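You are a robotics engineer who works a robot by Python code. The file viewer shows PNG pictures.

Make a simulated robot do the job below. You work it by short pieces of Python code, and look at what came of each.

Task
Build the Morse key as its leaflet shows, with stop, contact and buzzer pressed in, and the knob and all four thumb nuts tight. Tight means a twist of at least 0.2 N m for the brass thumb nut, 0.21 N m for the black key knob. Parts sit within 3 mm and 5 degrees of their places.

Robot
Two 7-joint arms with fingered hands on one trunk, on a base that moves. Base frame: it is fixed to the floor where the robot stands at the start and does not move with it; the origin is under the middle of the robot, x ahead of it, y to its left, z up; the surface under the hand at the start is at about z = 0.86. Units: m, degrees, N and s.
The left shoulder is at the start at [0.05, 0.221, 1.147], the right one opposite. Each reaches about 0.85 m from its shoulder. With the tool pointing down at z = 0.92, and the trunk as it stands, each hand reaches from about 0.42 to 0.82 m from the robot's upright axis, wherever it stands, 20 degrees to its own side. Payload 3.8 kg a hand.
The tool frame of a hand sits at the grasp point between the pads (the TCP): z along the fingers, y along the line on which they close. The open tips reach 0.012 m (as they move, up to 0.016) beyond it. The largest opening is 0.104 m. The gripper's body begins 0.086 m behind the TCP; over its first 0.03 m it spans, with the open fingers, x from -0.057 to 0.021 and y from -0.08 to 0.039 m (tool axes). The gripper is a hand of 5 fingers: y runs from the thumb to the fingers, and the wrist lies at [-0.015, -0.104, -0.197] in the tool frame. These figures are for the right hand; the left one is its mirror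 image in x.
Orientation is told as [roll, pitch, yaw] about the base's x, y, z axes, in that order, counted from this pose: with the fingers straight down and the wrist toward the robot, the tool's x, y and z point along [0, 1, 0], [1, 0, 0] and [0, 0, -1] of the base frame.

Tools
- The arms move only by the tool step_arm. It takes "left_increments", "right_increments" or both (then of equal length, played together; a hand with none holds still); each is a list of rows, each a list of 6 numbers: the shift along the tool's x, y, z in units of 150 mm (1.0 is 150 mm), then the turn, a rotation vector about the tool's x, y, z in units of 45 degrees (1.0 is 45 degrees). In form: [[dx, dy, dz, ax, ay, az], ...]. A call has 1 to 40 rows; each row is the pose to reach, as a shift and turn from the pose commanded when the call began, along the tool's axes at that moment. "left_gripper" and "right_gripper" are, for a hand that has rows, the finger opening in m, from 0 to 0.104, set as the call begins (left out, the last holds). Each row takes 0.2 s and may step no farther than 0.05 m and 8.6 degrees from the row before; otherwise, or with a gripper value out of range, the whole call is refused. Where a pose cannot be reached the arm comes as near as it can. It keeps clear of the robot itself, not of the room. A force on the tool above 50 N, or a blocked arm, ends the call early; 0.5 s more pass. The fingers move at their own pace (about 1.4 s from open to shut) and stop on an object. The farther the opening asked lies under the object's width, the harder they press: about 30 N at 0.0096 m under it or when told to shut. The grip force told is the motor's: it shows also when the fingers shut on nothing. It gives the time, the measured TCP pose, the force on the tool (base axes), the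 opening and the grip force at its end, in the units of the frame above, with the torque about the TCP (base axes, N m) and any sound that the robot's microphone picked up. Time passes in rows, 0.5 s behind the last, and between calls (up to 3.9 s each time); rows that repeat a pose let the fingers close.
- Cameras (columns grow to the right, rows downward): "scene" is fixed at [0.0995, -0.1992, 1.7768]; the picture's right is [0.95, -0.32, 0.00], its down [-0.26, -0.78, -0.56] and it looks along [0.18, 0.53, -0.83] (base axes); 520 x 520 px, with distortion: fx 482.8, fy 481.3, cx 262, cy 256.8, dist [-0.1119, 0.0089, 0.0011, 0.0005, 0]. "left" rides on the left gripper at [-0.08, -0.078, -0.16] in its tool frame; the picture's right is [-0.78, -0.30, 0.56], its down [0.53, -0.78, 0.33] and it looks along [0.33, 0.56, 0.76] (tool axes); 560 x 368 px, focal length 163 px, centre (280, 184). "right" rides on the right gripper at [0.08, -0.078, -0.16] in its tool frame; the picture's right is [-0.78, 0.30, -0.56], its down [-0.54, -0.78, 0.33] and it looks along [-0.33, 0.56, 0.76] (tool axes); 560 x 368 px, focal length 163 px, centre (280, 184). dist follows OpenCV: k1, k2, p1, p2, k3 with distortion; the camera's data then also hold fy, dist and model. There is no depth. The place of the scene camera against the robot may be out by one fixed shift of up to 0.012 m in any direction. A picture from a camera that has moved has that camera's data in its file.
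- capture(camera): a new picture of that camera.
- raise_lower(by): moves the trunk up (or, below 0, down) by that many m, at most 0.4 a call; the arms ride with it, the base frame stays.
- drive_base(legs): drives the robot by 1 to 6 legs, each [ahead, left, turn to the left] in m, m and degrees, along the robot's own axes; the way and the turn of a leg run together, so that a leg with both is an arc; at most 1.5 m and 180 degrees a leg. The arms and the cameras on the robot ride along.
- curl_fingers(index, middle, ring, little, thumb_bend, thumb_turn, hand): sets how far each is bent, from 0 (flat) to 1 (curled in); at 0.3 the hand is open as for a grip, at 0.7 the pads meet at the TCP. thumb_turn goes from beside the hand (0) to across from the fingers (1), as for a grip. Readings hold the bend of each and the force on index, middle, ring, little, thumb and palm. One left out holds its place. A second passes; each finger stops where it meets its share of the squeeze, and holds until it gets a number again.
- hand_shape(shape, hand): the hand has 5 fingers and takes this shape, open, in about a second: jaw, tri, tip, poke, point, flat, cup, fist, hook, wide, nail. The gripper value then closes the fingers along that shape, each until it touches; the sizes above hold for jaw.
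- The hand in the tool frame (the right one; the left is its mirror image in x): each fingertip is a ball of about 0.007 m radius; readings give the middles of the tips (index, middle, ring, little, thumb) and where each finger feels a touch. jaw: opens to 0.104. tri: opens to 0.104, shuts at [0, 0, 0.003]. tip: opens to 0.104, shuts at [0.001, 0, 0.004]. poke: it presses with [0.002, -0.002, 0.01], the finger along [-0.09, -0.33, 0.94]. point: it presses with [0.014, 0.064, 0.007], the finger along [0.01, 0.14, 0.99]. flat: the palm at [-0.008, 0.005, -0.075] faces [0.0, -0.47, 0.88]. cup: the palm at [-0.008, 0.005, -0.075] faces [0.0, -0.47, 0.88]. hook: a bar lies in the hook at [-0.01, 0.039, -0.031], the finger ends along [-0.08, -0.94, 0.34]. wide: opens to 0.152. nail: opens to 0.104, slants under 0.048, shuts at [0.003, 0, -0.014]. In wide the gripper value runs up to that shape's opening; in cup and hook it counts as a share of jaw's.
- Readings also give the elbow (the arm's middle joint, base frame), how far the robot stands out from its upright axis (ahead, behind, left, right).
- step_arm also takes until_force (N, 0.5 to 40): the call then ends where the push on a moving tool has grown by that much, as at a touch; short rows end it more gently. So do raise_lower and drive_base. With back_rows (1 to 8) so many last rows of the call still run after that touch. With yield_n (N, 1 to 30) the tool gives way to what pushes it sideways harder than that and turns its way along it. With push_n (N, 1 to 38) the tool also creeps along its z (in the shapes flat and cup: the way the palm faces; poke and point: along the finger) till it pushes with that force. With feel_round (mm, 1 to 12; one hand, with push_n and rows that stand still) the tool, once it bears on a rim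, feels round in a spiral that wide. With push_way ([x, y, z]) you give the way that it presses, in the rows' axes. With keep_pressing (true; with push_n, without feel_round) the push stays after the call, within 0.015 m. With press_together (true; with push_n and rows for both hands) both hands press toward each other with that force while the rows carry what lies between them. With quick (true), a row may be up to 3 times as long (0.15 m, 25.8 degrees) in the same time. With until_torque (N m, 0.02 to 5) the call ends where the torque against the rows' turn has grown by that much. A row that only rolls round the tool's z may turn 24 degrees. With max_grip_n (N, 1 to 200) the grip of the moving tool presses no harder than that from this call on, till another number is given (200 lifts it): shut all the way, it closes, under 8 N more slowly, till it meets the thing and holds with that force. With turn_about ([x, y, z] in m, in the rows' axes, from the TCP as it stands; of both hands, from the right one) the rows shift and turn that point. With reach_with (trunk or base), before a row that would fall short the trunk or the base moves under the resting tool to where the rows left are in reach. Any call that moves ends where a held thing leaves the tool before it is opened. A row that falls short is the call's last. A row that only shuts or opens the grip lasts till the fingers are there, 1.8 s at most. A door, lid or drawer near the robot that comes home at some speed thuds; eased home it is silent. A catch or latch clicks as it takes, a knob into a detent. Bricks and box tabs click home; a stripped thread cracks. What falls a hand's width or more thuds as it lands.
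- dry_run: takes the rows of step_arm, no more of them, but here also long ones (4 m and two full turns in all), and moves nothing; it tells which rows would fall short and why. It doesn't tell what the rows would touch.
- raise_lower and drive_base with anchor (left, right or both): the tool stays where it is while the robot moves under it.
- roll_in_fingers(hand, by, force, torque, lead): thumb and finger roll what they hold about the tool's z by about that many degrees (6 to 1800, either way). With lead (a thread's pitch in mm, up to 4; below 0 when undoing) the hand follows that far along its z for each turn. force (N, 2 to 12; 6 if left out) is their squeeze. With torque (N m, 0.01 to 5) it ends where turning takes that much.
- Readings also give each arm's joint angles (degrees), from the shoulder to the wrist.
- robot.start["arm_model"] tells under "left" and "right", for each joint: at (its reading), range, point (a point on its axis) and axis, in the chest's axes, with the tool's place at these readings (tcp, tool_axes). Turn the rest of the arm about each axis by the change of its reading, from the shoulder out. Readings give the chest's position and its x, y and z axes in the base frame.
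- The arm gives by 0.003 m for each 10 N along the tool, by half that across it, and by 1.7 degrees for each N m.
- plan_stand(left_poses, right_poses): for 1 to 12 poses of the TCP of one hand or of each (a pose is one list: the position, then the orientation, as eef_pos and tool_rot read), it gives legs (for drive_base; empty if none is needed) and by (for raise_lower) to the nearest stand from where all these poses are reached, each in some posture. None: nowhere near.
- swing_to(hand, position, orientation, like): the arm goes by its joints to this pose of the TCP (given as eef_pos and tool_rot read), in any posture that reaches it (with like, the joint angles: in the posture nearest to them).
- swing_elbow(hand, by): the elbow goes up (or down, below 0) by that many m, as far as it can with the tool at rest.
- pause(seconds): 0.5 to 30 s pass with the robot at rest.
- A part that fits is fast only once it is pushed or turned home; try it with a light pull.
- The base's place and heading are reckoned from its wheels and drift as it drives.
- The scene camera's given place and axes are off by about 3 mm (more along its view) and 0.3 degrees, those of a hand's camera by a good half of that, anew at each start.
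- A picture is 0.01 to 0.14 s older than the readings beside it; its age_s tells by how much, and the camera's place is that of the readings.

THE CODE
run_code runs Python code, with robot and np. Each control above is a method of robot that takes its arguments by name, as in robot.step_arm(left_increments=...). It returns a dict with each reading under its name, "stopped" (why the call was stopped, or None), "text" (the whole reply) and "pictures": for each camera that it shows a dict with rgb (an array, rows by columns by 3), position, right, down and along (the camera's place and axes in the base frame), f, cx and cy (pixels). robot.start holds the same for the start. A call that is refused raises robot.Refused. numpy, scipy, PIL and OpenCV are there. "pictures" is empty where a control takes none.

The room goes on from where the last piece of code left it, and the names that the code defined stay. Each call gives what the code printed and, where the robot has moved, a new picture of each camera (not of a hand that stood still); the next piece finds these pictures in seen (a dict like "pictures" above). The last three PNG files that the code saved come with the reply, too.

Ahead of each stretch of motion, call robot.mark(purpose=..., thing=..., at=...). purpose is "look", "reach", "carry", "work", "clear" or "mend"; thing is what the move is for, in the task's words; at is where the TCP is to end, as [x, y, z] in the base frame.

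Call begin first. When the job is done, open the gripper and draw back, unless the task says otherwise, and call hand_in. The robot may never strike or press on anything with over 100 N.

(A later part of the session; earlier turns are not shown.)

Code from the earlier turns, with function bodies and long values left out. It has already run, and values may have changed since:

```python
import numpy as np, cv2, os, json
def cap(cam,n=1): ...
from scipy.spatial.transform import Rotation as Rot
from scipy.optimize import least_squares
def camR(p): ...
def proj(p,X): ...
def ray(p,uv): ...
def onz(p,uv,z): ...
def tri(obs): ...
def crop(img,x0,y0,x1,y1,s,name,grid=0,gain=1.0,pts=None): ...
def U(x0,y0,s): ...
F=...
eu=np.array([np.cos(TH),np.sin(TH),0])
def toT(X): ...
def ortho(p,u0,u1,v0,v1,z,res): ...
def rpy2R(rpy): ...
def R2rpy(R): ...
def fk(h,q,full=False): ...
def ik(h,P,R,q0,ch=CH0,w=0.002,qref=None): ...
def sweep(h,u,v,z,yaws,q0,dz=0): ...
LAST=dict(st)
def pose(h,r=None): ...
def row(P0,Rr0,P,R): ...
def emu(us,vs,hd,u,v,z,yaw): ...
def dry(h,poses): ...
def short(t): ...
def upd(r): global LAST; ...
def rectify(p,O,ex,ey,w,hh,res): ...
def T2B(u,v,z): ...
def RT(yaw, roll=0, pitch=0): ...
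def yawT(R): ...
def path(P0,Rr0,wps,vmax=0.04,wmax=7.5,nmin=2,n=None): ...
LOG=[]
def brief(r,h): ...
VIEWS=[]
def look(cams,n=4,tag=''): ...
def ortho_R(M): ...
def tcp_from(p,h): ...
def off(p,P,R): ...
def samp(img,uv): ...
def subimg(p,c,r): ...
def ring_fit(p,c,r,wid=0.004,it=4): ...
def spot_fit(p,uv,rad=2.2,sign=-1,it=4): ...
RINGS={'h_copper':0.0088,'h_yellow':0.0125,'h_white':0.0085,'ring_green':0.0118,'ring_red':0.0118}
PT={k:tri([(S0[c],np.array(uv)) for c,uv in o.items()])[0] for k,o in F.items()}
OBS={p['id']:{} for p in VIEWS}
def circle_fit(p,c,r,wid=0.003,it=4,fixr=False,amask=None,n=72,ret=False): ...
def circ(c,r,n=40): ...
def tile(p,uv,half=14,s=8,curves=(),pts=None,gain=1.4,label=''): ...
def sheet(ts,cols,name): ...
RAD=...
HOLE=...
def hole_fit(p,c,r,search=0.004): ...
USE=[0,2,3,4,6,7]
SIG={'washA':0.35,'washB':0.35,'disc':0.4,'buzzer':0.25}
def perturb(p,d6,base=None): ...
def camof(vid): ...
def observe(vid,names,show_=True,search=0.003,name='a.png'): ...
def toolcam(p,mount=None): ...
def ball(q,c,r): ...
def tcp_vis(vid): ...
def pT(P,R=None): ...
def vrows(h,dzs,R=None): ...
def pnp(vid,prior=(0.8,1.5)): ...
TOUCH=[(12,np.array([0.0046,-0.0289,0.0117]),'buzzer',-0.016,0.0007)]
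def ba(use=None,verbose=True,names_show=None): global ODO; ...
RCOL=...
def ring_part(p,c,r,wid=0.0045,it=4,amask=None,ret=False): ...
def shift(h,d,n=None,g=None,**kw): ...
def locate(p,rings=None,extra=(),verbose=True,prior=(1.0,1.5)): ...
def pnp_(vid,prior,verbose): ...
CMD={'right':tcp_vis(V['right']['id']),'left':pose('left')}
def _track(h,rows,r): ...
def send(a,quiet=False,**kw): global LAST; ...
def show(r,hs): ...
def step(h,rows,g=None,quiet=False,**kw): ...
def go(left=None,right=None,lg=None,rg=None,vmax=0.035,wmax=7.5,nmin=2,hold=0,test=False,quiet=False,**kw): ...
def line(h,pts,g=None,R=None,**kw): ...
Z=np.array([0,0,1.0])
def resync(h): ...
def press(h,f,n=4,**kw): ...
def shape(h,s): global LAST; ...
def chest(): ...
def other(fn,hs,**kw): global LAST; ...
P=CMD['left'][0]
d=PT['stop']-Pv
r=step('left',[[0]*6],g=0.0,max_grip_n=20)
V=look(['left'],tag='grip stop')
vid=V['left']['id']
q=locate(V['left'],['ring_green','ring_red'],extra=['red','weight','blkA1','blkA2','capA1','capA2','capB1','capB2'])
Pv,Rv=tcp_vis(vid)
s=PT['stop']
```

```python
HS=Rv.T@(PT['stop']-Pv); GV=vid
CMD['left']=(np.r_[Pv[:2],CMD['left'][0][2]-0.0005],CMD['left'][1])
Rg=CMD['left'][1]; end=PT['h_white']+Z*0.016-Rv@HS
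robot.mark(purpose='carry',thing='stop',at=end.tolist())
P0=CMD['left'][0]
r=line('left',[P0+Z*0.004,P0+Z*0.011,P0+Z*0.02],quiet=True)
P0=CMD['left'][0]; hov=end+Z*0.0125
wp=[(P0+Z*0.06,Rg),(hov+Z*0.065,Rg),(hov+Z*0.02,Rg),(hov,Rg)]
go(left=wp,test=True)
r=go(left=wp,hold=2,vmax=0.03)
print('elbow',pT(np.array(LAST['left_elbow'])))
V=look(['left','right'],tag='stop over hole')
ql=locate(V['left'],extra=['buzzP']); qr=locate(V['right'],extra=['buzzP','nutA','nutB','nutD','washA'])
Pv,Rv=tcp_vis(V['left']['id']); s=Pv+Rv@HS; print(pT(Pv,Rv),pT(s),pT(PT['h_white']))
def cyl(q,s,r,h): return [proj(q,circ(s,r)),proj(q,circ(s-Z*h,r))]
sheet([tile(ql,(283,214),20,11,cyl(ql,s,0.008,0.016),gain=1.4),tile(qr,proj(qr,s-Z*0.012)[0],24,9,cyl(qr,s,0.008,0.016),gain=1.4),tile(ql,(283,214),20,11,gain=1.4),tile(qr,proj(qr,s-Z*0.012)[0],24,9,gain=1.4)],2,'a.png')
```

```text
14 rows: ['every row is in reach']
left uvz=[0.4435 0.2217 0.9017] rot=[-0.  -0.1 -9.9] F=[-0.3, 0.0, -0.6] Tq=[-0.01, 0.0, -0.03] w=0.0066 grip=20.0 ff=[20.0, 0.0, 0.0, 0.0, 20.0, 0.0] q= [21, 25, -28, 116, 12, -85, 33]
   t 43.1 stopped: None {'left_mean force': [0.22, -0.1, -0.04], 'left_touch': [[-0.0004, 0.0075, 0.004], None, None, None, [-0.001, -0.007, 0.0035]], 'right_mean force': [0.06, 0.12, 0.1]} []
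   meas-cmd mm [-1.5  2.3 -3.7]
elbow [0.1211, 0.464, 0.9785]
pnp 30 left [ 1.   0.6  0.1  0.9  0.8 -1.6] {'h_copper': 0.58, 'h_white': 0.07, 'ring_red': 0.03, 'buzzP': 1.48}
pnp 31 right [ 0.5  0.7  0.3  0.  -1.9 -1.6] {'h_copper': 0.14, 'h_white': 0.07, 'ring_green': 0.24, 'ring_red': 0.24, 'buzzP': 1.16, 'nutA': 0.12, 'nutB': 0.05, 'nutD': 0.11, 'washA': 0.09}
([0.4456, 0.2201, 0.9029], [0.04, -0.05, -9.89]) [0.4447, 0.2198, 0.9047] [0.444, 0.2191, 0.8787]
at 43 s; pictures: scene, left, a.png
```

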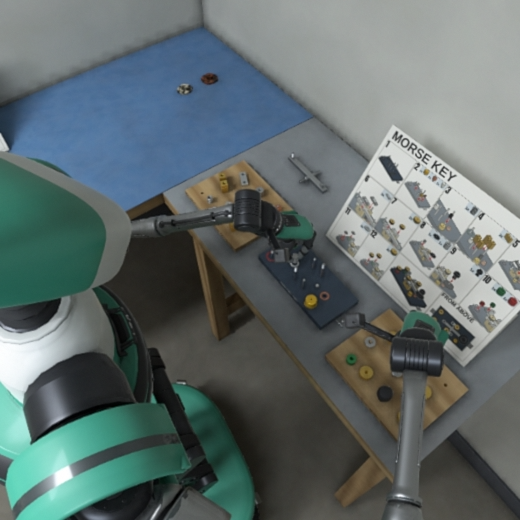

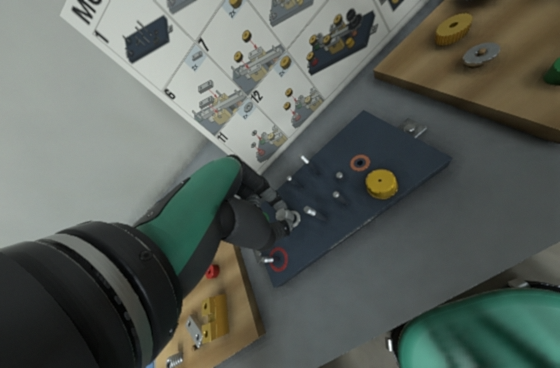

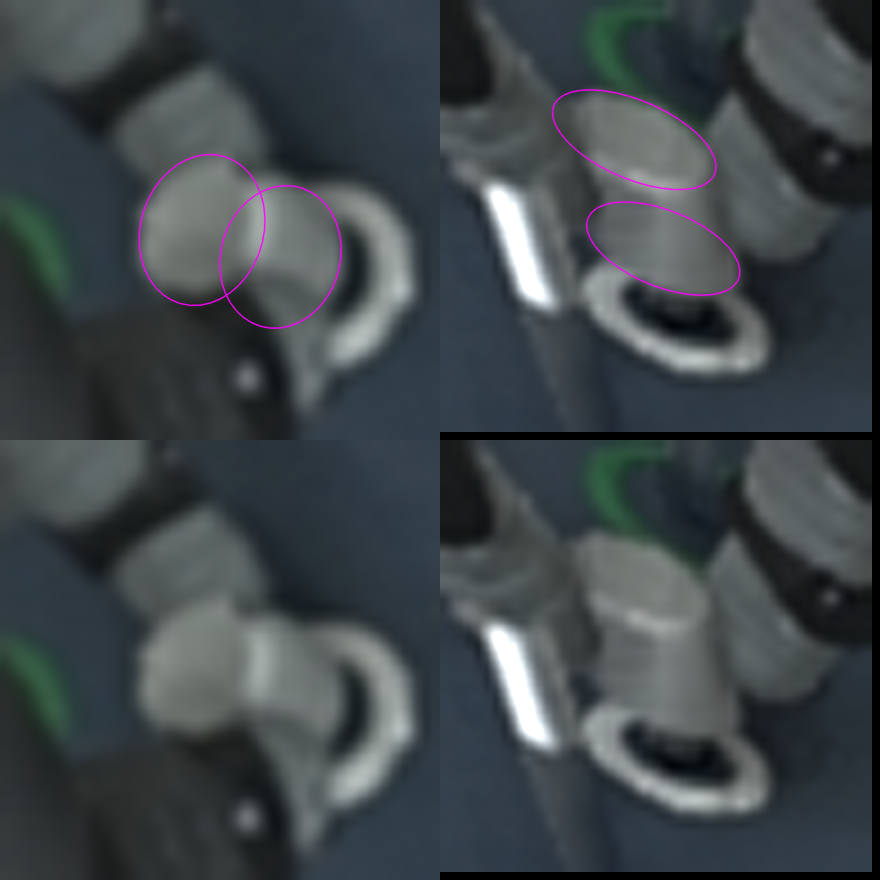

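```python
USE+= [30,31]; SIG['buzzP']=0.15
ba(names_show=['buzzP','h_yellow','h_white','stop'])
Pv,Rv=tcp_vis(29); HS=Rv.T@(PT['stop']-Pv)
ql=locate(VIEWS[30],extra=['buzzP']); qr=locate(VIEWS[31],extra=['buzzP','nutA','nutB','nutD','washA'])
Pv,Rv=tcp_vis(30); s=Pv+Rv@HS; print(pT(Pv,Rv),pT(s),pT(PT['h_white']))
sheet([tile(ql,(283,214),16,16,cyl(ql,s,0.0075,0.016),gain=1.6),tile(qr,proj(qr,s-Z*0.012)[0],20,13,cyl(qr,s,0.0075,0.016),gain=1.6)],2,'a.png')
```

```text
cost 112.6 n 349 extra [[0.2], [-0.1]]
{'left': [2.6, -0.1, 0.0, 0.7, 1.1, 1.8], 'right': [0.6, 0.6, -7.3, -2.4, -2.8, -2.6], 'scene': [-4.3, -5.6, 1.2, -2.0, 0.2, -2.2]} [ 2.1 -3.1  1.5]
31 right rms 0.11 [ 0.4  0.4  0.3 -0.2 -2.3 -1.7] []
buzzP [0.4085 0.1192 0.8944]; h_yellow [0.4083 0.1192 0.8787]; h_white [0.4435 0.2192 0.8787]; stop [0.3886 0.5211 0.8914]; 
pnp 30 left [ 0.9  1.  -0.5  0.8  0.9 -1.5] {'h_copper': 0.07, 'h_white': 0.13, 'ring_red': 0.03, 'buzzP': 0.03}
pnp 31 right [ 0.3  0.5  0.3  0.1 -2.  -1.4] {'h_copper': 0.15, 'h_white': 0.11, 'ring_green': 0.07, 'ring_red': 0.12, 'buzzP': 0.03, 'nutA': 0.11, 'nutB': 0.05, 'nutD': 0.08, 'washA': 0.07}
([0.445, 0.2202, 0.9033], [0.04, -0.05, -9.89]) [0.4438, 0.2199, 0.9051] [0.4435, 0.2192, 0.8787]
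at 43 s; pictures: a.png
```

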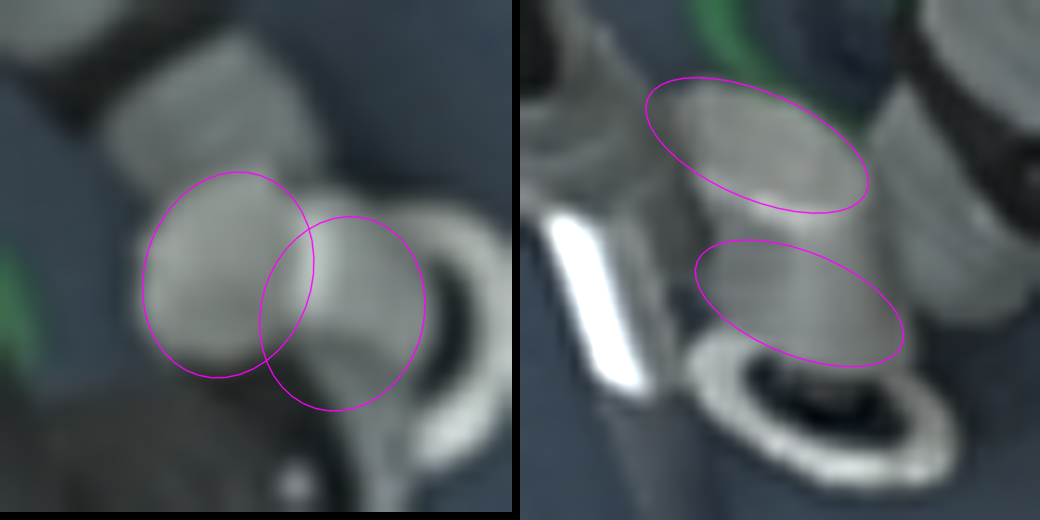

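```python
CMD['left']=(Pv,CMD['left'][1])
P=Pv+np.r_[(PT['h_white']-s)[:2],0]-0.0006*eu
r=line('left',[P-Z*0.0005]+[P-Z*(0.002*i) for i in range(1,7)],until_force=3.5)
V=look(['left','right'],tag='stop touch')
ql=locate(V['left'],extra=['buzzP']); qr=locate(V['right'],extra=['buzzP','nutA','nutB','nutD','washA'])
Pv,Rv=tcp_vis(V['left']['id']); s=Pv+Rv@HS+0.0006*eu; print(pT(Pv,Rv),pT(s),pT(PT['h_white']))
sheet([tile(ql,(283,214),16,16,cyl(ql,s,0.0075,0.016),gain=1.6),tile(qr,proj(qr,s-Z*0.012)[0],20,13,cyl(qr,s,0.0075,0.016),gain=1.6)],2,'a.png')
```

```text
left uvz=[0.4426 0.2208 0.9017] rot=[-0.  -0.1 -9.9] F=[0.0, -0.2, 0.8] Tq=[0.0, -0.01, 0.02] w=0.0066 grip=19.9 ff=[20.2, 0.1, 0.0, 0.0, 20.3, 0.0] q= [20, 25, -28, 116, 12, -85, 33]
   t 44.4 stopped: stopped in row 4 (left hand): the force on the tool changed by as much as was asked; the commanded pose now lies on the row's line, as far along as the tool got {'left_touch': [[-0.0015, 0.0068, 0.0037], None, None, None, [0.0004, -0.0078, 0.0035]]} []
   meas-cmd mm [-1.5  1.2  0. ]
pnp 32 left [ 0.9 -0.2 -1.   1.2  0.9  0.3] {'h_copper': 0.1, 'h_white': 0.28, 'ring_red': 0.02, 'buzzP': 0.17}
pnp 33 right [ 0.2  0.4  0.2 -0.1 -1.7 -1.1] {'h_copper': 0.05, 'h_white': 0.03, 'ring_green': 0.12, 'ring_red': 0.19, 'buzzP': 0.03, 'nutA': 0.2, 'nutB': 0.11, 'nutD': 0.03, 'washA': 0.08}
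([0.444, 0.2208, 0.9026], [0.06, -0.05, -9.89]) [0.4434, 0.2204, 0.9044] [0.4435, 0.2192, 0.8787]
at 44 s; pictures: scene, a.png
```

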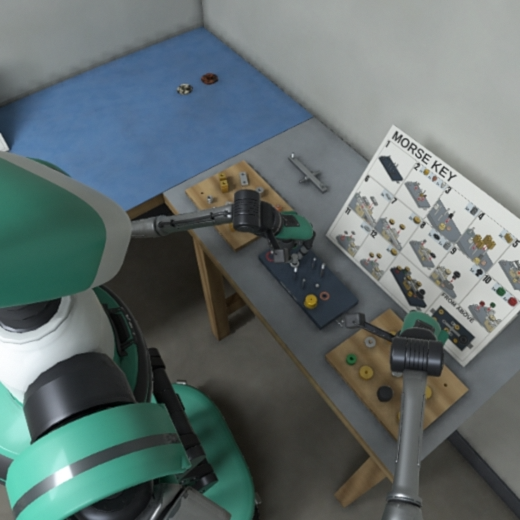

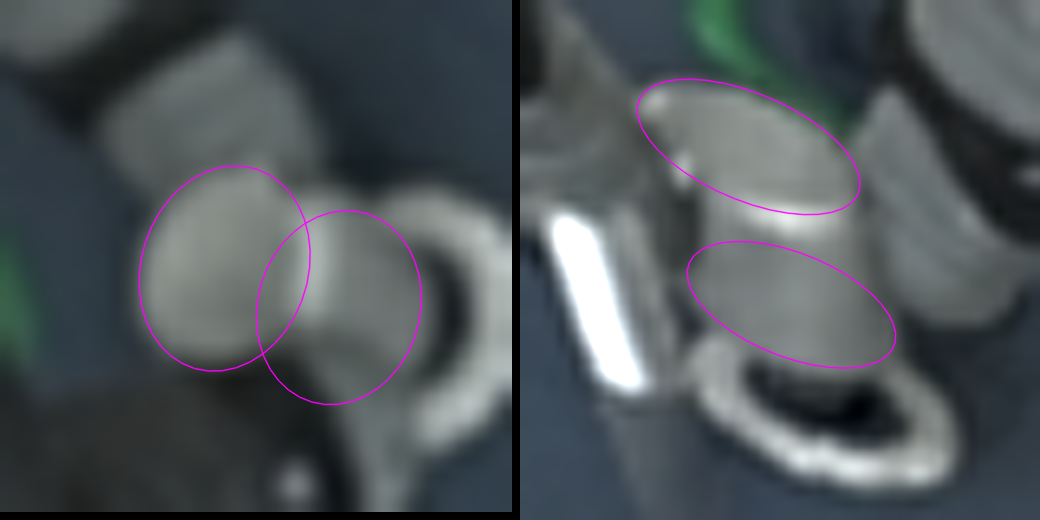

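```python
CMD['left']=(Pv,CMD['left'][1])
P=Pv+np.r_[(PT['h_white']-s)[:2],0]
r=line('left',[P+Z*0.0005,P]+[P-Z*(0.002*i) for i in range(1,7)],until_force=3.5)
V=look(['left','right'],tag='stop touch2')
ql=locate(V['left'],extra=['buzzP']); qr=locate(V['right'],extra=['buzzP','nutA','nutB','nutD','washA'])
Pv,Rv=tcp_vis(V['left']['id']); s=Pv+Rv@HS+0.0006*eu; print(pT(Pv,Rv),pT(s),pT(PT['h_white']))
sheet([tile(ql,(283,214),16,16,cyl(ql,s,0.0075,0.016),gain=1.6),tile(qr,proj(qr,s-Z*0.012)[0],20,13,cyl(qr,s,0.0075,0.016),gain=1.6)],2,'a.png')
```

```text
left uvz=[0.4437 0.2187 0.8997] rot=[-0.  -0.1 -9.9] F=[-0.2, 1.0, -0.4] Tq=[-0.02, -0.01, 0.01] w=0.0066 grip=20.1 ff=[20.2, 0.0, 0.0, 0.0, 20.0, 0.0] q= [21, 25, -28, 116, 12, -85, 33]
   t 46.1 stopped: stopped in row 6 (left hand): the force on the tool changed by as much as was asked; the commanded pose now lies on the row's line, as far along as the tool got {'left_touch': [[-0.0011, 0.0074, 0.0039], None, None, None, [-0.0003, -0.0077, 0.0025]]} []
   meas-cmd mm [-0.4 -0.9  0. ]
pnp 34 left [1.1 1.  0.4 1.3 0.3 0.6] {'h_copper': 0.02, 'ring_red': 0.06, 'buzzP': 0.03}
pnp 35 right [ 0.2  0.6  0.3  0.1 -1.5 -1.2] {'h_copper': 0.03, 'h_white': 1.21, 'ring_green': 0.22, 'ring_red': 0.1, 'buzzP': 0.07, 'nutA': 0.18, 'nutB': 0.1, 'nutD': 0.02, 'washA': 0.1}
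([0.4443, 0.2186, 0.9015], [0.02, -0.02, -9.86]) [0.4437, 0.2183, 0.9033] [0.4435, 0.2192, 0.8787]
at 46 s; pictures: scene, a.png
```

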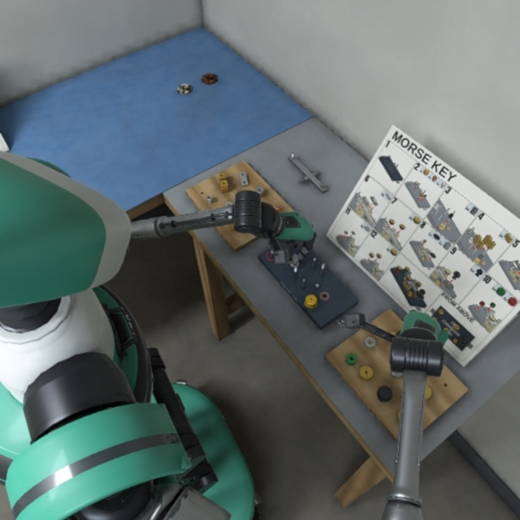

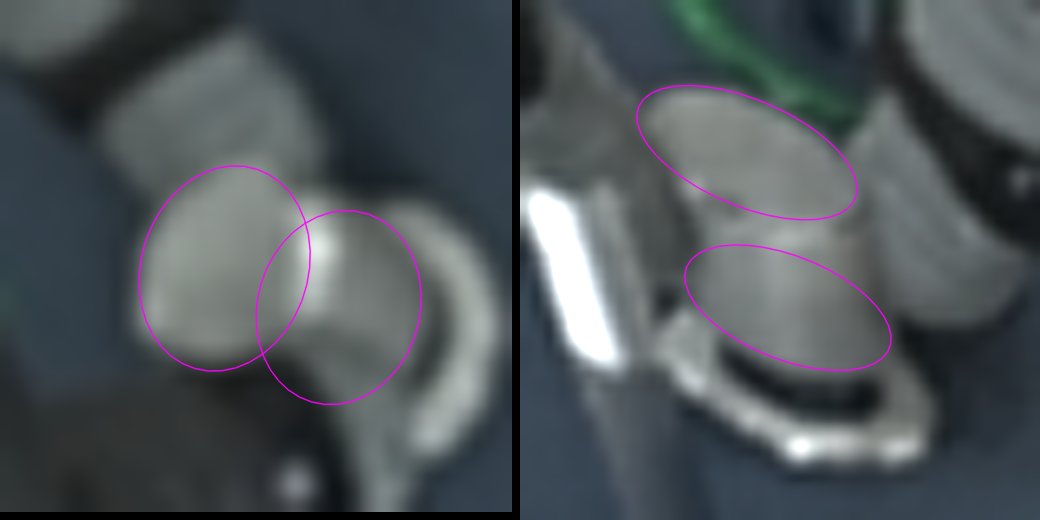

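```python
robot.mark(purpose='work',thing='stop',at=(CMD['left'][0]-Z*0.008).tolist())
r=press('left',15,5)
V=look(['left','right'],tag='stop pressed')
ql=locate(V['left'],['h_copper','ring_red'],extra=['buzzP']); qr=locate(V['right'],['h_copper','ring_red','ring_green'],extra=['buzzP','nutA','nutB','nutD','washA'])
Pv,Rv=tcp_vis(V['left']['id']); s=Pv+Rv@HS+0.0006*eu; print(pT(Pv,Rv),pT(s),pT(PT['h_white']))
s=PT['h_white']+Z*0.016
sheet([tile(ql,(283,214),16,16,cyl(ql,s,0.0075,0.016),gain=1.6),tile(qr,proj(qr,s-Z*0.012)[0],20,13,cyl(qr,s,0.0075,0.016),gain=1.6)],2,'a.png')
```

```text
left uvz=[0.4442 0.22   0.8926] rot=[-0.  -0.5 -9.8] F=[-3.2, 2.8, 14.9] Tq=[0.01, -0.03, -0.01] w=0.0071 grip=20.0 ff=[21.1, 0.0, 0.0, 0.1, 23.0, 0.0] q= [20, 25, -28, 115, 11, -83, 33]
   t 47.4 stopped: None {'left_mean force': [-1.48, 2.04, 8.56], 'left_touch': [[-0.0009, 0.007, 0.0035], None, None, None, [-0.0004, -0.0089, 0.0027]], 'right_mean force': [0.06, 0.08, -0.12], 'heard': 'snap'} []
   meas-cmd mm [ 0.1  0.4 -7.1]
pnp 36 left [ 0.7  1.8 -1.4 -1.6  0.2  0.3] {'h_copper': 0.04, 'ring_red': 0.03, 'buzzP': 0.1}
pnp 37 right [ 0.1  0.5  0.4 -0.5 -0.7  1.6] {'h_copper': 0.06, 'ring_red': 0.09, 'ring_green': 0.05, 'buzzP': 0.18, 'nutA': 0.06, 'nutB': 0.04, 'nutD': 0.12, 'washA': 0.08}
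([0.4446, 0.2193, 0.8925], [-0.07, -0.54, -9.77]) [0.444, 0.2189, 0.8942] [0.4435, 0.2192, 0.8787]
at 47 s; pictures: scene, left, a.png
```

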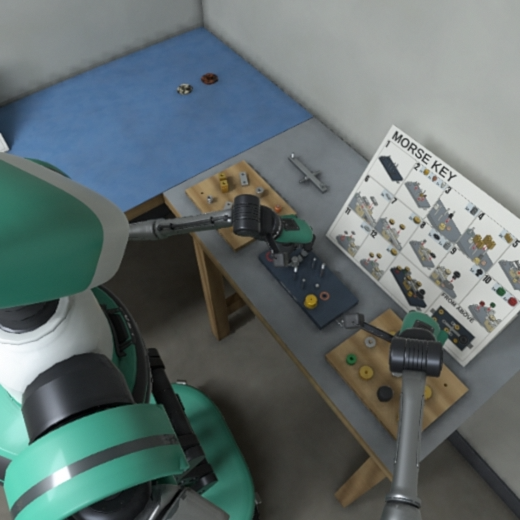

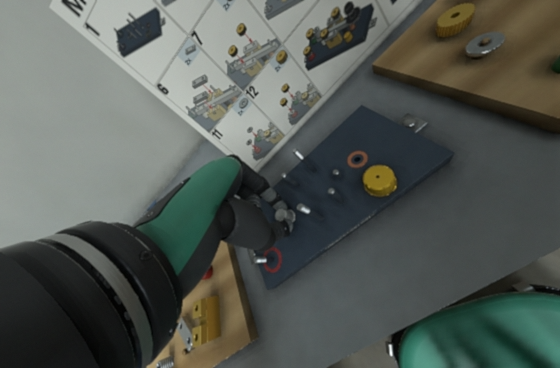

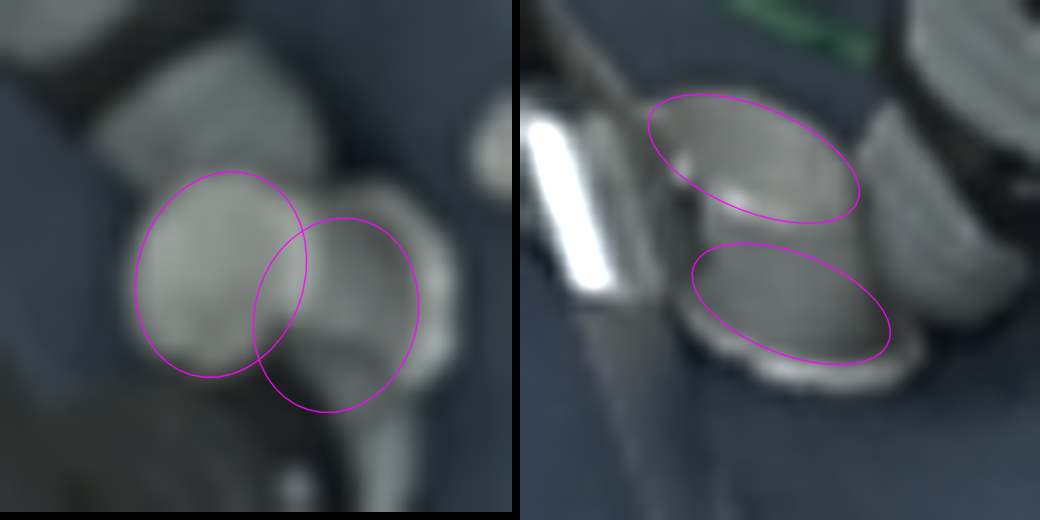

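```python
def pull_test(h,f=3.5):
    F=LAST[h+'_wrist_force'][2]; d=(F+f)/1900.; P=CMD[h][0].copy(); z0=pose(h)[0][2]
    r=line(h,[P+Z*d*0.45,P+Z*d*0.85,P+Z*d,P+Z*d,P+Z*d])
    Fm=r[h+'_wrist_force'][2]; print('pull',Fm,'rose mm',round((pose(h)[0][2]-z0)*1000,1))
    return Fm
def release(h,g):
    r=step(h,[[0]*6],g=g); CMD[h]=(pose(h)[0],CMD[h][1]); return r
Fm=pull_test('left')
# contact: dome top from the pictures so far
obs=[]
for v,uv in [(2,F['contact']['scene']),(3,F['contact']['left']),(26,U(230,40,3.8)(392,238))]:
    obs.append((camof(v),np.array(uv)))
X,res=tri(obs); print(pT(X),res); PT['contact']=X
ts=[tile(camof(v),proj(camof(v),X-Z*0.006)[0],16,9,cyl(camof(v),X-Z*0.003,0.007,0.011),pts=proj(camof(v),X),label=str(v)) for v in (7,0,14,17,21,26,28,29)]
sheet(ts,4,'a.png')
```

```text
left uvz=[0.4448 0.22   0.8927] rot=[ 0.   0.  -9.9] F=[-0.5, 2.5, -1.1] Tq=[-0.01, -0.02, 0.0] w=0.0072 grip=20.0 ff=[20.1, 0.1, 0.0, 0.0, 19.7, 0.0] q= [20, 25, -28, 115, 11, -84, 33]
   t 48.5 stopped: None {'left_mean force': [0.42, 2.29, -0.36], 'left_touch': [[-0.0015, 0.0069, 0.0038], None, None, None, [0.0001, -0.0084, 0.0031]], 'right_mean force': [-0.25, -0.27, -0.16]} []
   meas-cmd mm [ 0.7  0.4 -2.5]
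pull -1.1 rose mm 0.1
[0.5082, 0.3661, 0.8895] [array([0.04, 0.06]), array([0.05, 0.07]), array([-0.14, -0.03])]
at 49 s; pictures: scene, a.png
```

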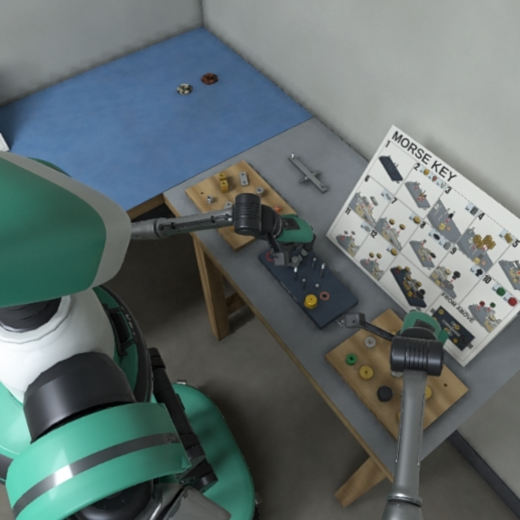

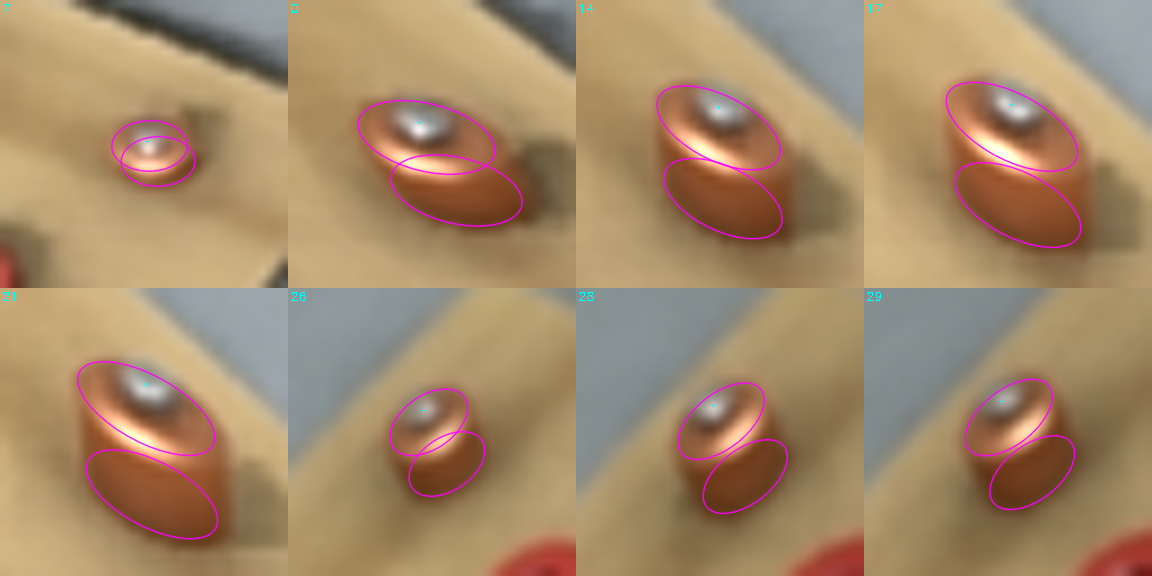

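```python
P=CMD['left'][0].copy()
r=line('left',[P+Z*0.0016]*3)
if r['left_wrist_force'][2]<-2:
    robot.mark(purpose='clear',thing='stop',at=(pose('left')[0]+Z*0.05).tolist())
    r=release('left',0.028)
    c=PT['contact']
    robot.mark(purpose='reach',thing='contact',at=np.r_[c[:2],0.889].tolist())
    P,R=CMD['left']
    wp=[(P+Z*0.06,R),(np.r_[c[:2],0.965],RT(-45)),(np.r_[c[:2],0.915],RT(-50))]
    go(left=wp,test=True)
    r=go(left=wp,hold=1,vmax=0.03)
    print('elbow',pT(np.array(LAST['left_elbow'])))
    V=look(['left','right'],tag='above contact')
    ql=locate(V['left'],['ring_green','ring_red'],extra=['buzzP','red','blkA1','blkA2','capA1','capA2','weight'])
    qr=locate(V['right'],['h_copper','ring_red','ring_green'],extra=['buzzP','nutA','nutB','nutD','washA'])
    crop(V['left']['rgb'],240,90,520,330,4.2,'a.png',10,1.4,pts=proj(ql,[PT['contact']]))
```

```text
left uvz=[0.4448 0.22   0.8929] rot=[ 0.   0.  -9.9] F=[1.1, 2.5, -2.8] Tq=[0.0, -0.08, -0.02] w=0.0072 grip=19.7 ff=[20.1, 0.0, 0.1, 0.1, 19.1, 0.0] q= [20, 25, -28, 115, 11, -84, 33]
   t 49.2 stopped: None {'left_mean force': [0.0, 2.23, -2.7], 'left_touch': [[-0.0015, 0.0078, 0.0037], None, None, None, [0.0001, -0.0089, 0.0029]], 'right_mean force': [-0.1, 0.2, 0.38]} []
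   meas-cmd mm [ 0.7  0.4 -3.9]
left uvz=[0.4435 0.2183 0.8944] rot=[ 0.   0.  -9.9] F=[0.3, 0.3, 0.7] Tq=[0.01, 0.03, -0.02] w=0.0300 grip=0.1 ff=[0.1, 0.2, 0.0, 0.1, 0.0, 0.0] q= [20, 25, -28, 115, 11, -84, 33]
   t 50.7 stopped: None {'left_mean force': [0.26, 1.0, -0.77], 'right_mean force': [0.07, -0.05, -0.11]} []
   meas-cmd mm [-0.6 -1.3 -2.4]
10 rows: ['every row is in reach']
left uvz=[0.5077 0.3676 0.9139] rot=[ -0.4   0.1 -50. ] F=[0.0, 0.3, -0.7] Tq=[-0.01, -0.03, -0.04] w=0.0298 grip=0.1 ff=[0.0, 0.0, 0.1, 0.0, 0.0, 0.0] q= [26, 40, -10, 93, 62, -77, -31]
   t 53.4 stopped: None {} []
   meas-cmd mm [-0.5  1.5 -1.1]
elbow [0.1429, 0.5359, 1.0294]
pnp 38 left [ 0.5 -0.5  0.7  2.   1.5  0.3] {'ring_green': 0.08, 'ring_red': 0.09, 'buzzP': 0.08, 'red': 0.14, 'blkA1': 0.34, 'blkA2': 0.38, 'capA1': 0.04, 'capA2': 0.07, 'weight': 0.21}
pnp 39 right [-0.2 -0.3  0.7 -0.8 -1.  -0.5] {'h_copper': 0.05, 'ring_red': 0.12, 'ring_green': 0.04, 'buzzP': 0.09, 'nutA': 0.05, 'nutB': 0.06, 'nutD': 0.12, 'washA': 0.07}
at 53 s; pictures: scene, left, a.png
```

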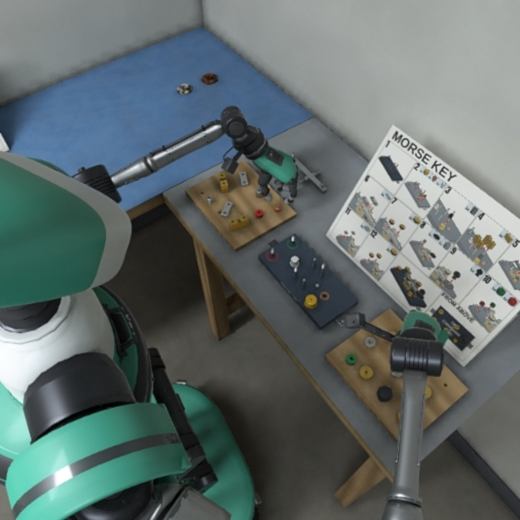

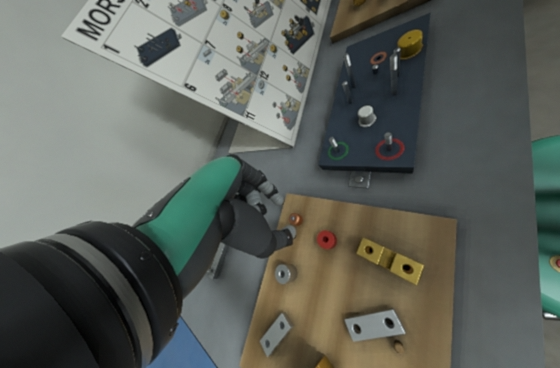

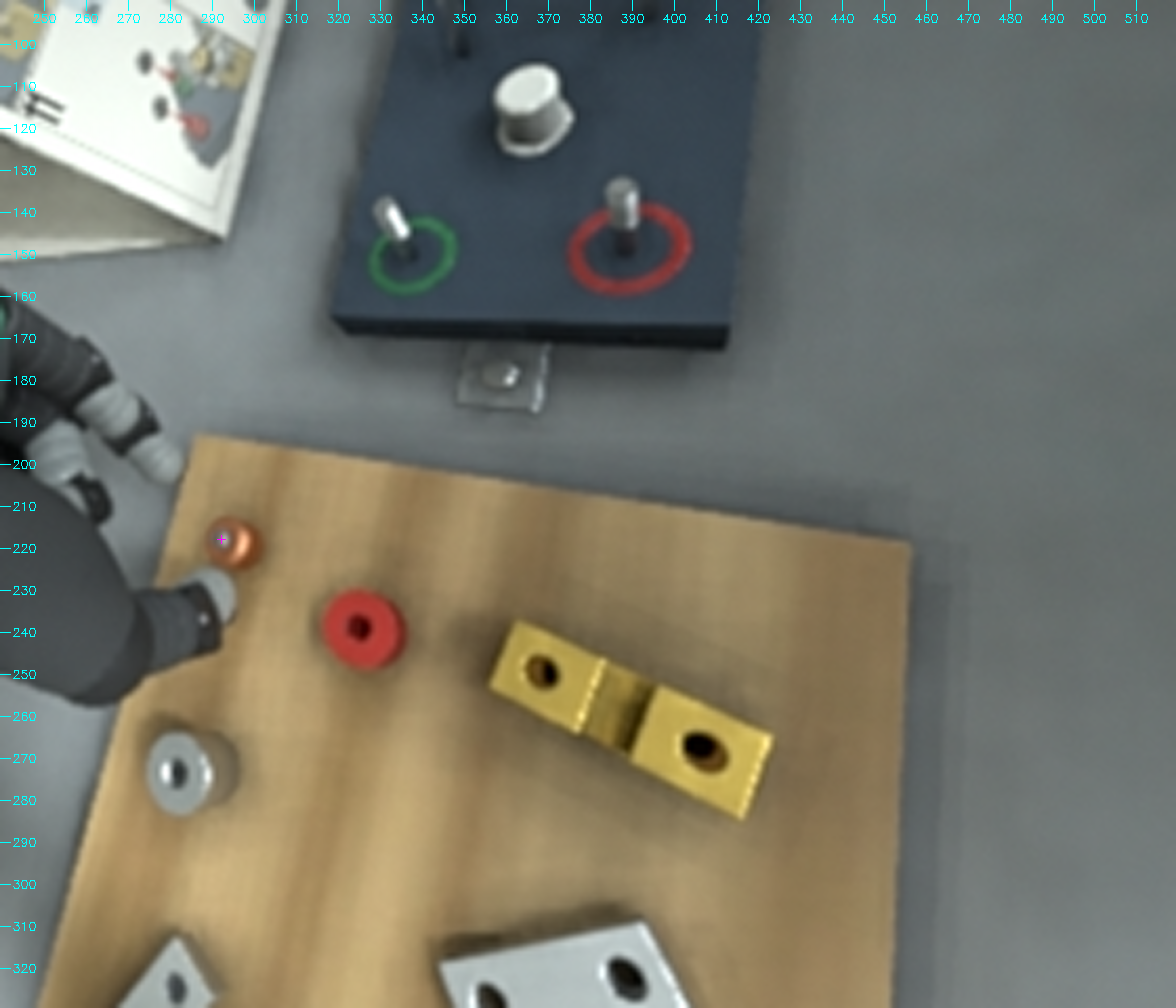

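```python
def edge_search(q,uv,nrm,w=2.0):
    """sub-pixel edge along image normals; returns offsets (px) and strengths"""
    d=np.linspace(-w,w,25); U_=uv[:,None,:]+d[None,:,None]*nrm[:,None,:]
    x0,y0=np.maximum(np.floor(U_.reshape(-1,2).min(0))-6,0).astype(int); x1,y1=np.ceil(U_.reshape(-1,2).max(0)+6).astype(int)
    S=samp(q['rgb'][y0:y1,x0:x1].astype(float),U_-[x0,y0]); g=np.linalg.norm(np.gradient(S,axis=1),axis=2)/(d[1]-d[0])
    gw=g*np.exp(-0.5*(d/w/1.3)**2); j0=gw.argmax(1); j=np.clip(j0,1,23); I=np.arange(len(uv)); den=g[I,j-1]-2*g[I,j]+g[I,j+1]
    dd=d[j]+np.clip(0.5*(g[I,j-1]-g[I,j+1])/np.where(abs(den)>1e-9,den,1e9),-1,1)*(d[1]-d[0])
    return dd,g[I,j]*((j0>0)&(j0<24))
def cyl_pts(q,c,r,h,top_edge=False,ax=None,n=40):
    """model points on the outline of an upright cylinder (top centre c) as (angle, depth below top)"""
    o=q['position']-c; ac=np.arctan2(o[1],o[0]); dl=np.arccos(min(1,r/np.hypot(o[0],o[1])))
    A=[(a,0) for a in np.linspace(ac+dl,ac+2*np.pi-dl,n//2)]+[(a,1) for a in np.linspace(ac-dl,ac+dl,n//2)]
    A+=[(ac+s*dl,t) for s in(-1,1) for t in np.linspace(0.15,0.85,n//8)]
    if top_edge: A+=[(a,0) for a in np.linspace(ac-dl*0.8,ac+dl*0.8,n//3)]
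    return np.array(A)
def cyl_X(A,c,r,h,tilt=(0,0)):
    X=np.c_[r*np.cos(A[:,0]),r*np.sin(A[:,0]),-h*A[:,1]]
    if tilt[0] or tilt[1]: X=Rot.from_rotvec([tilt[0],tilt[1],0]).apply(X)
    return c+X
def cyl_fit(qs,c,r,h,free='xy',top_edge=False,masks=None,it=4,w=1.6,prior=None):
    x=np.r_[c,r,h,0,0].astype(float); ix=[{'x':0,'y':1,'z':2,'r':3,'h':4,'a':5,'b':6}[k] for k in free]; x00=x.copy()
    sp=np.array([0.003,0.003,0.002,0.001,0.002,0.06,0.06]) if prior is None else np.array(prior)
    for i in range(it):
        data=[]
        for n_,q in enumerate(qs):
            A=cyl_pts(q,x[:3],x[3],x[4],top_edge); uv=proj(q,cyl_X(A,x[:3],x[3],x[4],x[5:]))
            A2=A.copy(); side=(A[:,1]>0)&(A[:,1]<1); A2[side,1]+=0.01; A2[~side,0]+=0.01
            t=proj(q,cyl_X(A2,x[:3],x[3],x[4],x[5:]))-uv; t/=np.linalg.norm(t,axis=1,keepdims=True); nrm=np.c_[t[:,1],-t[:,0]]
            dd,g=edge_search(q,uv,nrm,w if i<it-1 else w*0.7); wt=np.clip(g/max(np.percentile(g,60),1e-6),0,1)
            if masks is not None and masks[n_] is not None: wt=wt*masks[n_](uv)
            data.append((q,A,uv+dd[:,None]*nrm,nrm,wt))
        def f(y):
            z=x.copy(); z[ix]=y*1e-3
            return np.r_[np.concatenate([((proj(q,cyl_X(A,z[:3],z[3],z[4],z[5:]))-e)*n).sum(1)*wt/0.25 for q,A,e,n,wt in data]),((z-x00)/sp)[ix]]
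        s=least_squares(f,x[ix]*1e3,loss='cauchy',f_scale=1.0); x[ix]=s.x*1e-3
    return x,data,np.median(abs(s.fun))*0.25
def show_cyl(qs,x,data=None,half=15,s=10,gain=1.5):
    ts=[]
    for i,q in enumerate(qs):
        a=np.linspace(0,2*np.pi,40); cv=[proj(q,cyl_X(np.c_[a,0*a+t],x[:3],x[3],x[4],x[5:])) for t in (0,1)]
        hf=int(max(half,np.abs(np.vstack(cv)-np.vstack(cv).mean(0)).max()*1.25))
        ts.append(tile(q,np.vstack(cv).mean(0),hf,s*half/hf,cv,None if data is None else data[i][2][data[i][4]>0.5],gain=gain,label=str(q['id'])))
    return ts
def observe(vid,names,show_=True,search=0.003,name='a.png'):
    OBS.setdefault(vid,{}); ts=[]; q=camof(vid)
    for k in names:
        uv=proj(q,PT[k])[0]; H,Wd=q['rgb'].shape[:2]
        if not(10<uv[0]<Wd-10 and 10<uv[1]<H-10) or (PT[k]-q['position'])@q['along']<0.03: continue
        big=k in HOLE and np.abs(proj(q,circ(PT[k],HOLE[k]))-uv).max()>2.6
        if k in RINGS: uv2,c,rr,e=ring_fit(q,PT[k],RCOL[k][0],0.0045)
        elif k in HOLE and not(k in RAD and k.startswith('nut') and np.linalg.norm(PT[k]-q['position'])<0.33):
            uv2,c,con=hole_fit(q,PT[k],HOLE[k],search); rr=HOLE[k]
            if big and uv2 is not None and k!='buzzP': uv2,c,rr,e=circle_fit(q,c,HOLE[k],0.0016,it=4,n=36)
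        else: uv2,c,rr,e=circle_fit(q,PT[k],RAD[k],search,it=5)
        if uv2 is None: continue
        OBS[vid][k]=uv2; cv=proj(q,circ(c,rr)); hf=int(max(10,np.abs(cv-uv2).max()*1.3))
        ts.append(tile(q,uv2,hf,100/hf,[cv],[uv],label='%s %.1f'%(k,rr*1000)))
    if show_ and ts: sheet(ts,6,name)
RAD['stopP']=0.008; PT['stopP']=PT['h_white']+Z*0.016; SIG['stopP']=0.25
locate(VIEWS[38],['ring_green','ring_red'],extra=['buzzP','red','blkA1','blkA2','capA1','capA2','weight','stopP'])
locate(VIEWS[39],['h_copper','ring_red','ring_green'],extra=['buzzP','nutA','nutB','nutD','washA','stopP'])
USE+=[38]; ba(names_show=['red','blkA1','blkA2','h_copper'])
qs=[camof(v) for v in (14,17,26,28,38)]
x,data,e=cyl_fit(qs,PT['contact']-Z*0.003,0.008,0.011,'xyzrh'); print(pT(x[:3]),x[3:5],e)
sheet(show_cyl(qs,x,data),3,'a.png')
Pv,Rv=tcp_vis(38); print(pT(Pv,Rv),pT(*CMD['left']))
```

```text
pnp 38 left [ 0.7 -0.5  0.8  1.9  1.2 -0.3] {'ring_green': 0.04, 'ring_red': 0.1, 'buzzP': 0.18, 'red': 0.02, 'blkA1': 0.22, 'blkA2': 0.16, 'capA1': 0.07, 'capA2': 0.09, 'weight': 0.29, 'stopP': 0.15}
pnp 39 right [-0.2 -0.3  0.7 -0.7 -1.  -0.5] {'h_copper': 0.05, 'ring_red': 0.11, 'ring_green': 0.05, 'buzzP': 0.08, 'nutA': 0.06, 'nutB': 0.06, 'nutD': 0.12, 'washA': 0.07, 'stopP': 0.18}
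cost 120.4 n 373 extra [[0.3], [-0.1]]
{'left': [1.8, -0.3, 0.6, 0.5, 1.4, 2.2], 'right': [0.3, -0.1, -7.0, -2.3, -2.7, -2.4], 'scene': [-4.1, -6.2, 1.6, -2.1, 0.3, -2.0]} [ 1.9 -2.9  1.5]
2 scene rms 0.14 0 [('stop', 0.35)]
38 left rms 0.09 [ 0.9  0.1  0.6  1.6  1.1 -0.1] []
red [0.4624 0.3801 0.8862]; blkA1 [0.3896 0.3827 0.9023]; blkA2 [0.4172 0.3773 0.9022]; h_copper [0.4439 0.1158 0.8786]; 
[0.5097, 0.3669, 0.8859] [0.00774202 0.01166371] 0.11905959092179341
([0.5083, 0.3671, 0.9156], [-0.33, 0.17, -49.96]) ([0.5082, 0.3661, 0.915], [0.0, 0.0, -50.0])
at 53 s; pictures: a.png
```

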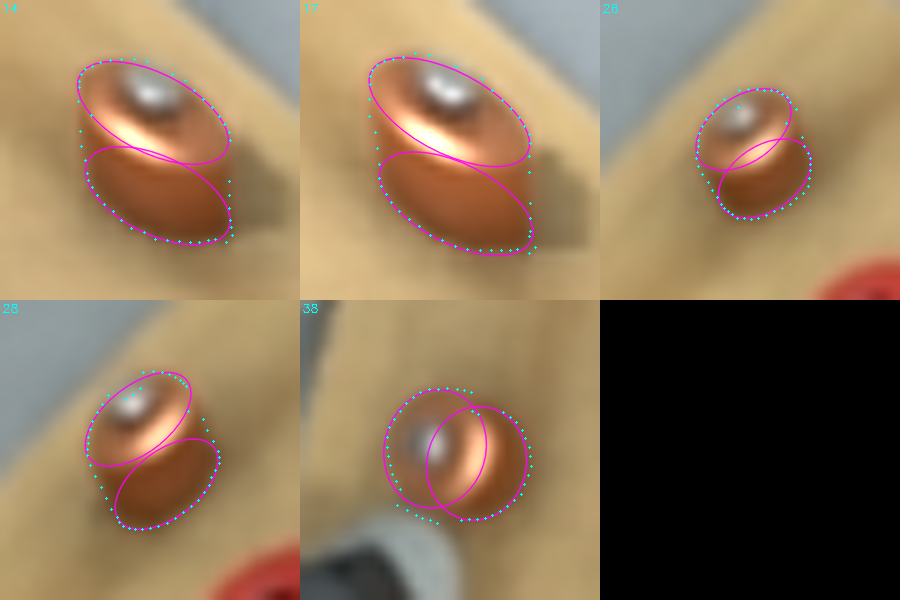

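```python
CON=x.copy()
def blend(h,Pv,w=0.7): 
    P,R=CMD[h]; CMD[h]=(P+w*(Pv-P),R)
blend('left',Pv)
t=np.r_[CON[:2],0.8878]; P=CMD['left'][0]
r=line('left',[P+(t-P)*np.array([a,a,b]) for a,b in [(0.4,0.15),(0.9,0.45),(1,0.75),(1,0.93),(1,1),(1,1)]],g=0.027)
V=look(['left'],tag='at contact'); ql=locate(V['left'],['ring_green','ring_red'],extra=['buzzP','red','blkA1','blkA2','capA1','capA2','weight','stopP'])
Pv,Rv=tcp_vis(V['left']['id']); print(pT(Pv,Rv),np.round(Rv.T@(CON[:3]-Pv),4))
sheet(show_cyl([ql],CON,half=20,s=14),1,'a.png')
```

```text
left uvz=[0.5085 0.3653 0.8882] rot=[ -0.4   0.2 -49.9] F=[-0.5, -1.1, 0.5] Tq=[0.03, 0.02, -0.02] w=0.0285 grip=0.1 ff=[0.0, 0.0, 0.0, 0.1, 0.0, 0.0] q= [25, 39, -11, 90, 62, -74, -33]
   t 54.7 stopped: None {} []
   meas-cmd mm [-1.2 -1.6  0.4]
pnp 40 left [ 0.2  1.4 -0.3  1.   0.4  1.5] {'ring_green': 0.01, 'ring_red': 0.05, 'buzzP': 0.21, 'red': 0.22, 'blkA1': 0.01, 'blkA2': 0.15, 'capA1': 0.17, 'capA2': 0.09, 'weight': 0.26, 'stopP': 1.03}
([0.5091, 0.3666, 0.8883], [-0.33, 0.24, -49.86]) [0.0006 0.0003 0.0024]
at 55 s; pictures: scene, left, a.png
```

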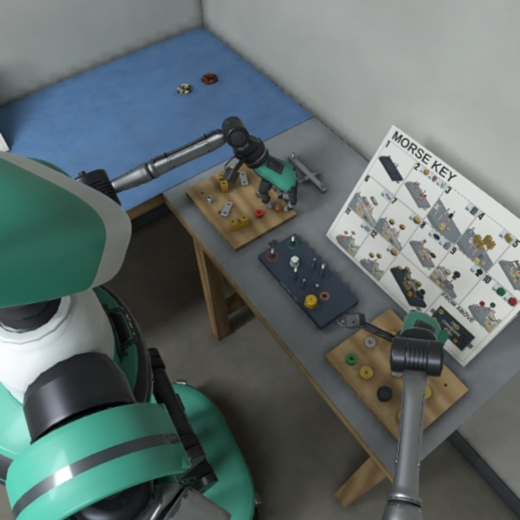

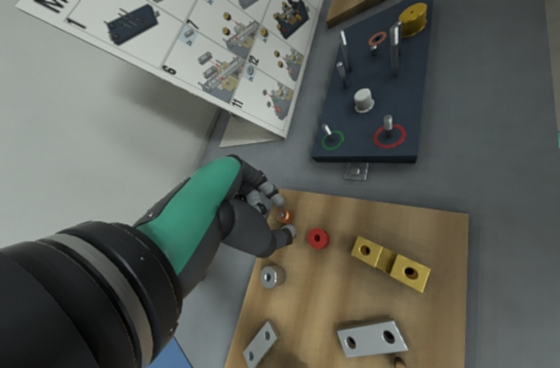

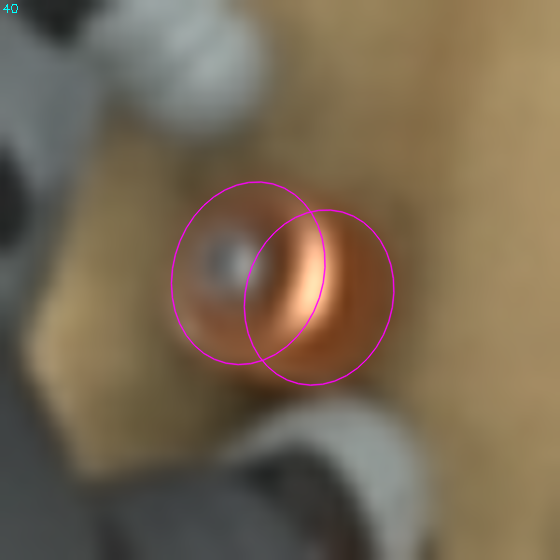

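```python
r=step('left',[[0]*6],g=0.0,max_grip_n=20); print(r['left_fingertips'])
V=look(['left'],tag='grip contact'); ql=locate(V['left'],['ring_green','ring_red'],extra=['buzzP','red','blkA1','blkA2','capA1','capA2','weight'])
Pv,Rv=tcp_vis(V['left']['id']); print(pT(Pv,Rv),np.round(Rv.T@(CON[:3]-Pv),4))
sheet(show_cyl([ql],CON,half=20,s=14)+[tile(ql,proj(ql,CON[:3]-Z*0.006)[0],20,14,gain=1.5)],2,'a.png')
```

```text
left uvz=[0.5087 0.3652 0.8884] rot=[ -0.4   0.2 -49.9] F=[-0.5, -0.2, 0.1] Tq=[0.0, -0.02, 0.03] w=0.0126 grip=19.4 ff=[18.5, 0.1, 0.0, 0.0, 18.4, 0.1] q= [25, 39, -11, 90, 62, -74, -33]
   t 56.4 stopped: None {'left_mean force': [0.07, 0.05, 0.03], 'left_touch': [[0.0004, 0.0075, 0.0031], None, None, None, [-0.0021, -0.0083, 0.0013]], 'right_mean force': [0.07, 0.12, 0.25]} []
   meas-cmd mm [-1.  -1.6  0.6]
[[-0.0014, 0.011, 0.0035], [0.0083, -0.0029, -0.0532], [0.0247, -0.0072, -0.0616], [0.036, -0.0076, -0.0672], [-0.0011, -0.013, 0.0016]]
pnp 41 left [ 0.2  1.4 -0.3  1.1  1.   1.8] {'ring_green': 0.07, 'ring_red': 0.05, 'buzzP': 0.17, 'red': 0.24, 'blkA1': 0.03, 'blkA2': 0.12, 'capA1': 0.15, 'capA2': 0.07, 'weight': 0.15}
([0.5091, 0.3666, 0.8884], [-0.32, 0.22, -49.9]) [0.0006 0.0001 0.0025]
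at 56 s; pictures: scene, left, a.png
```

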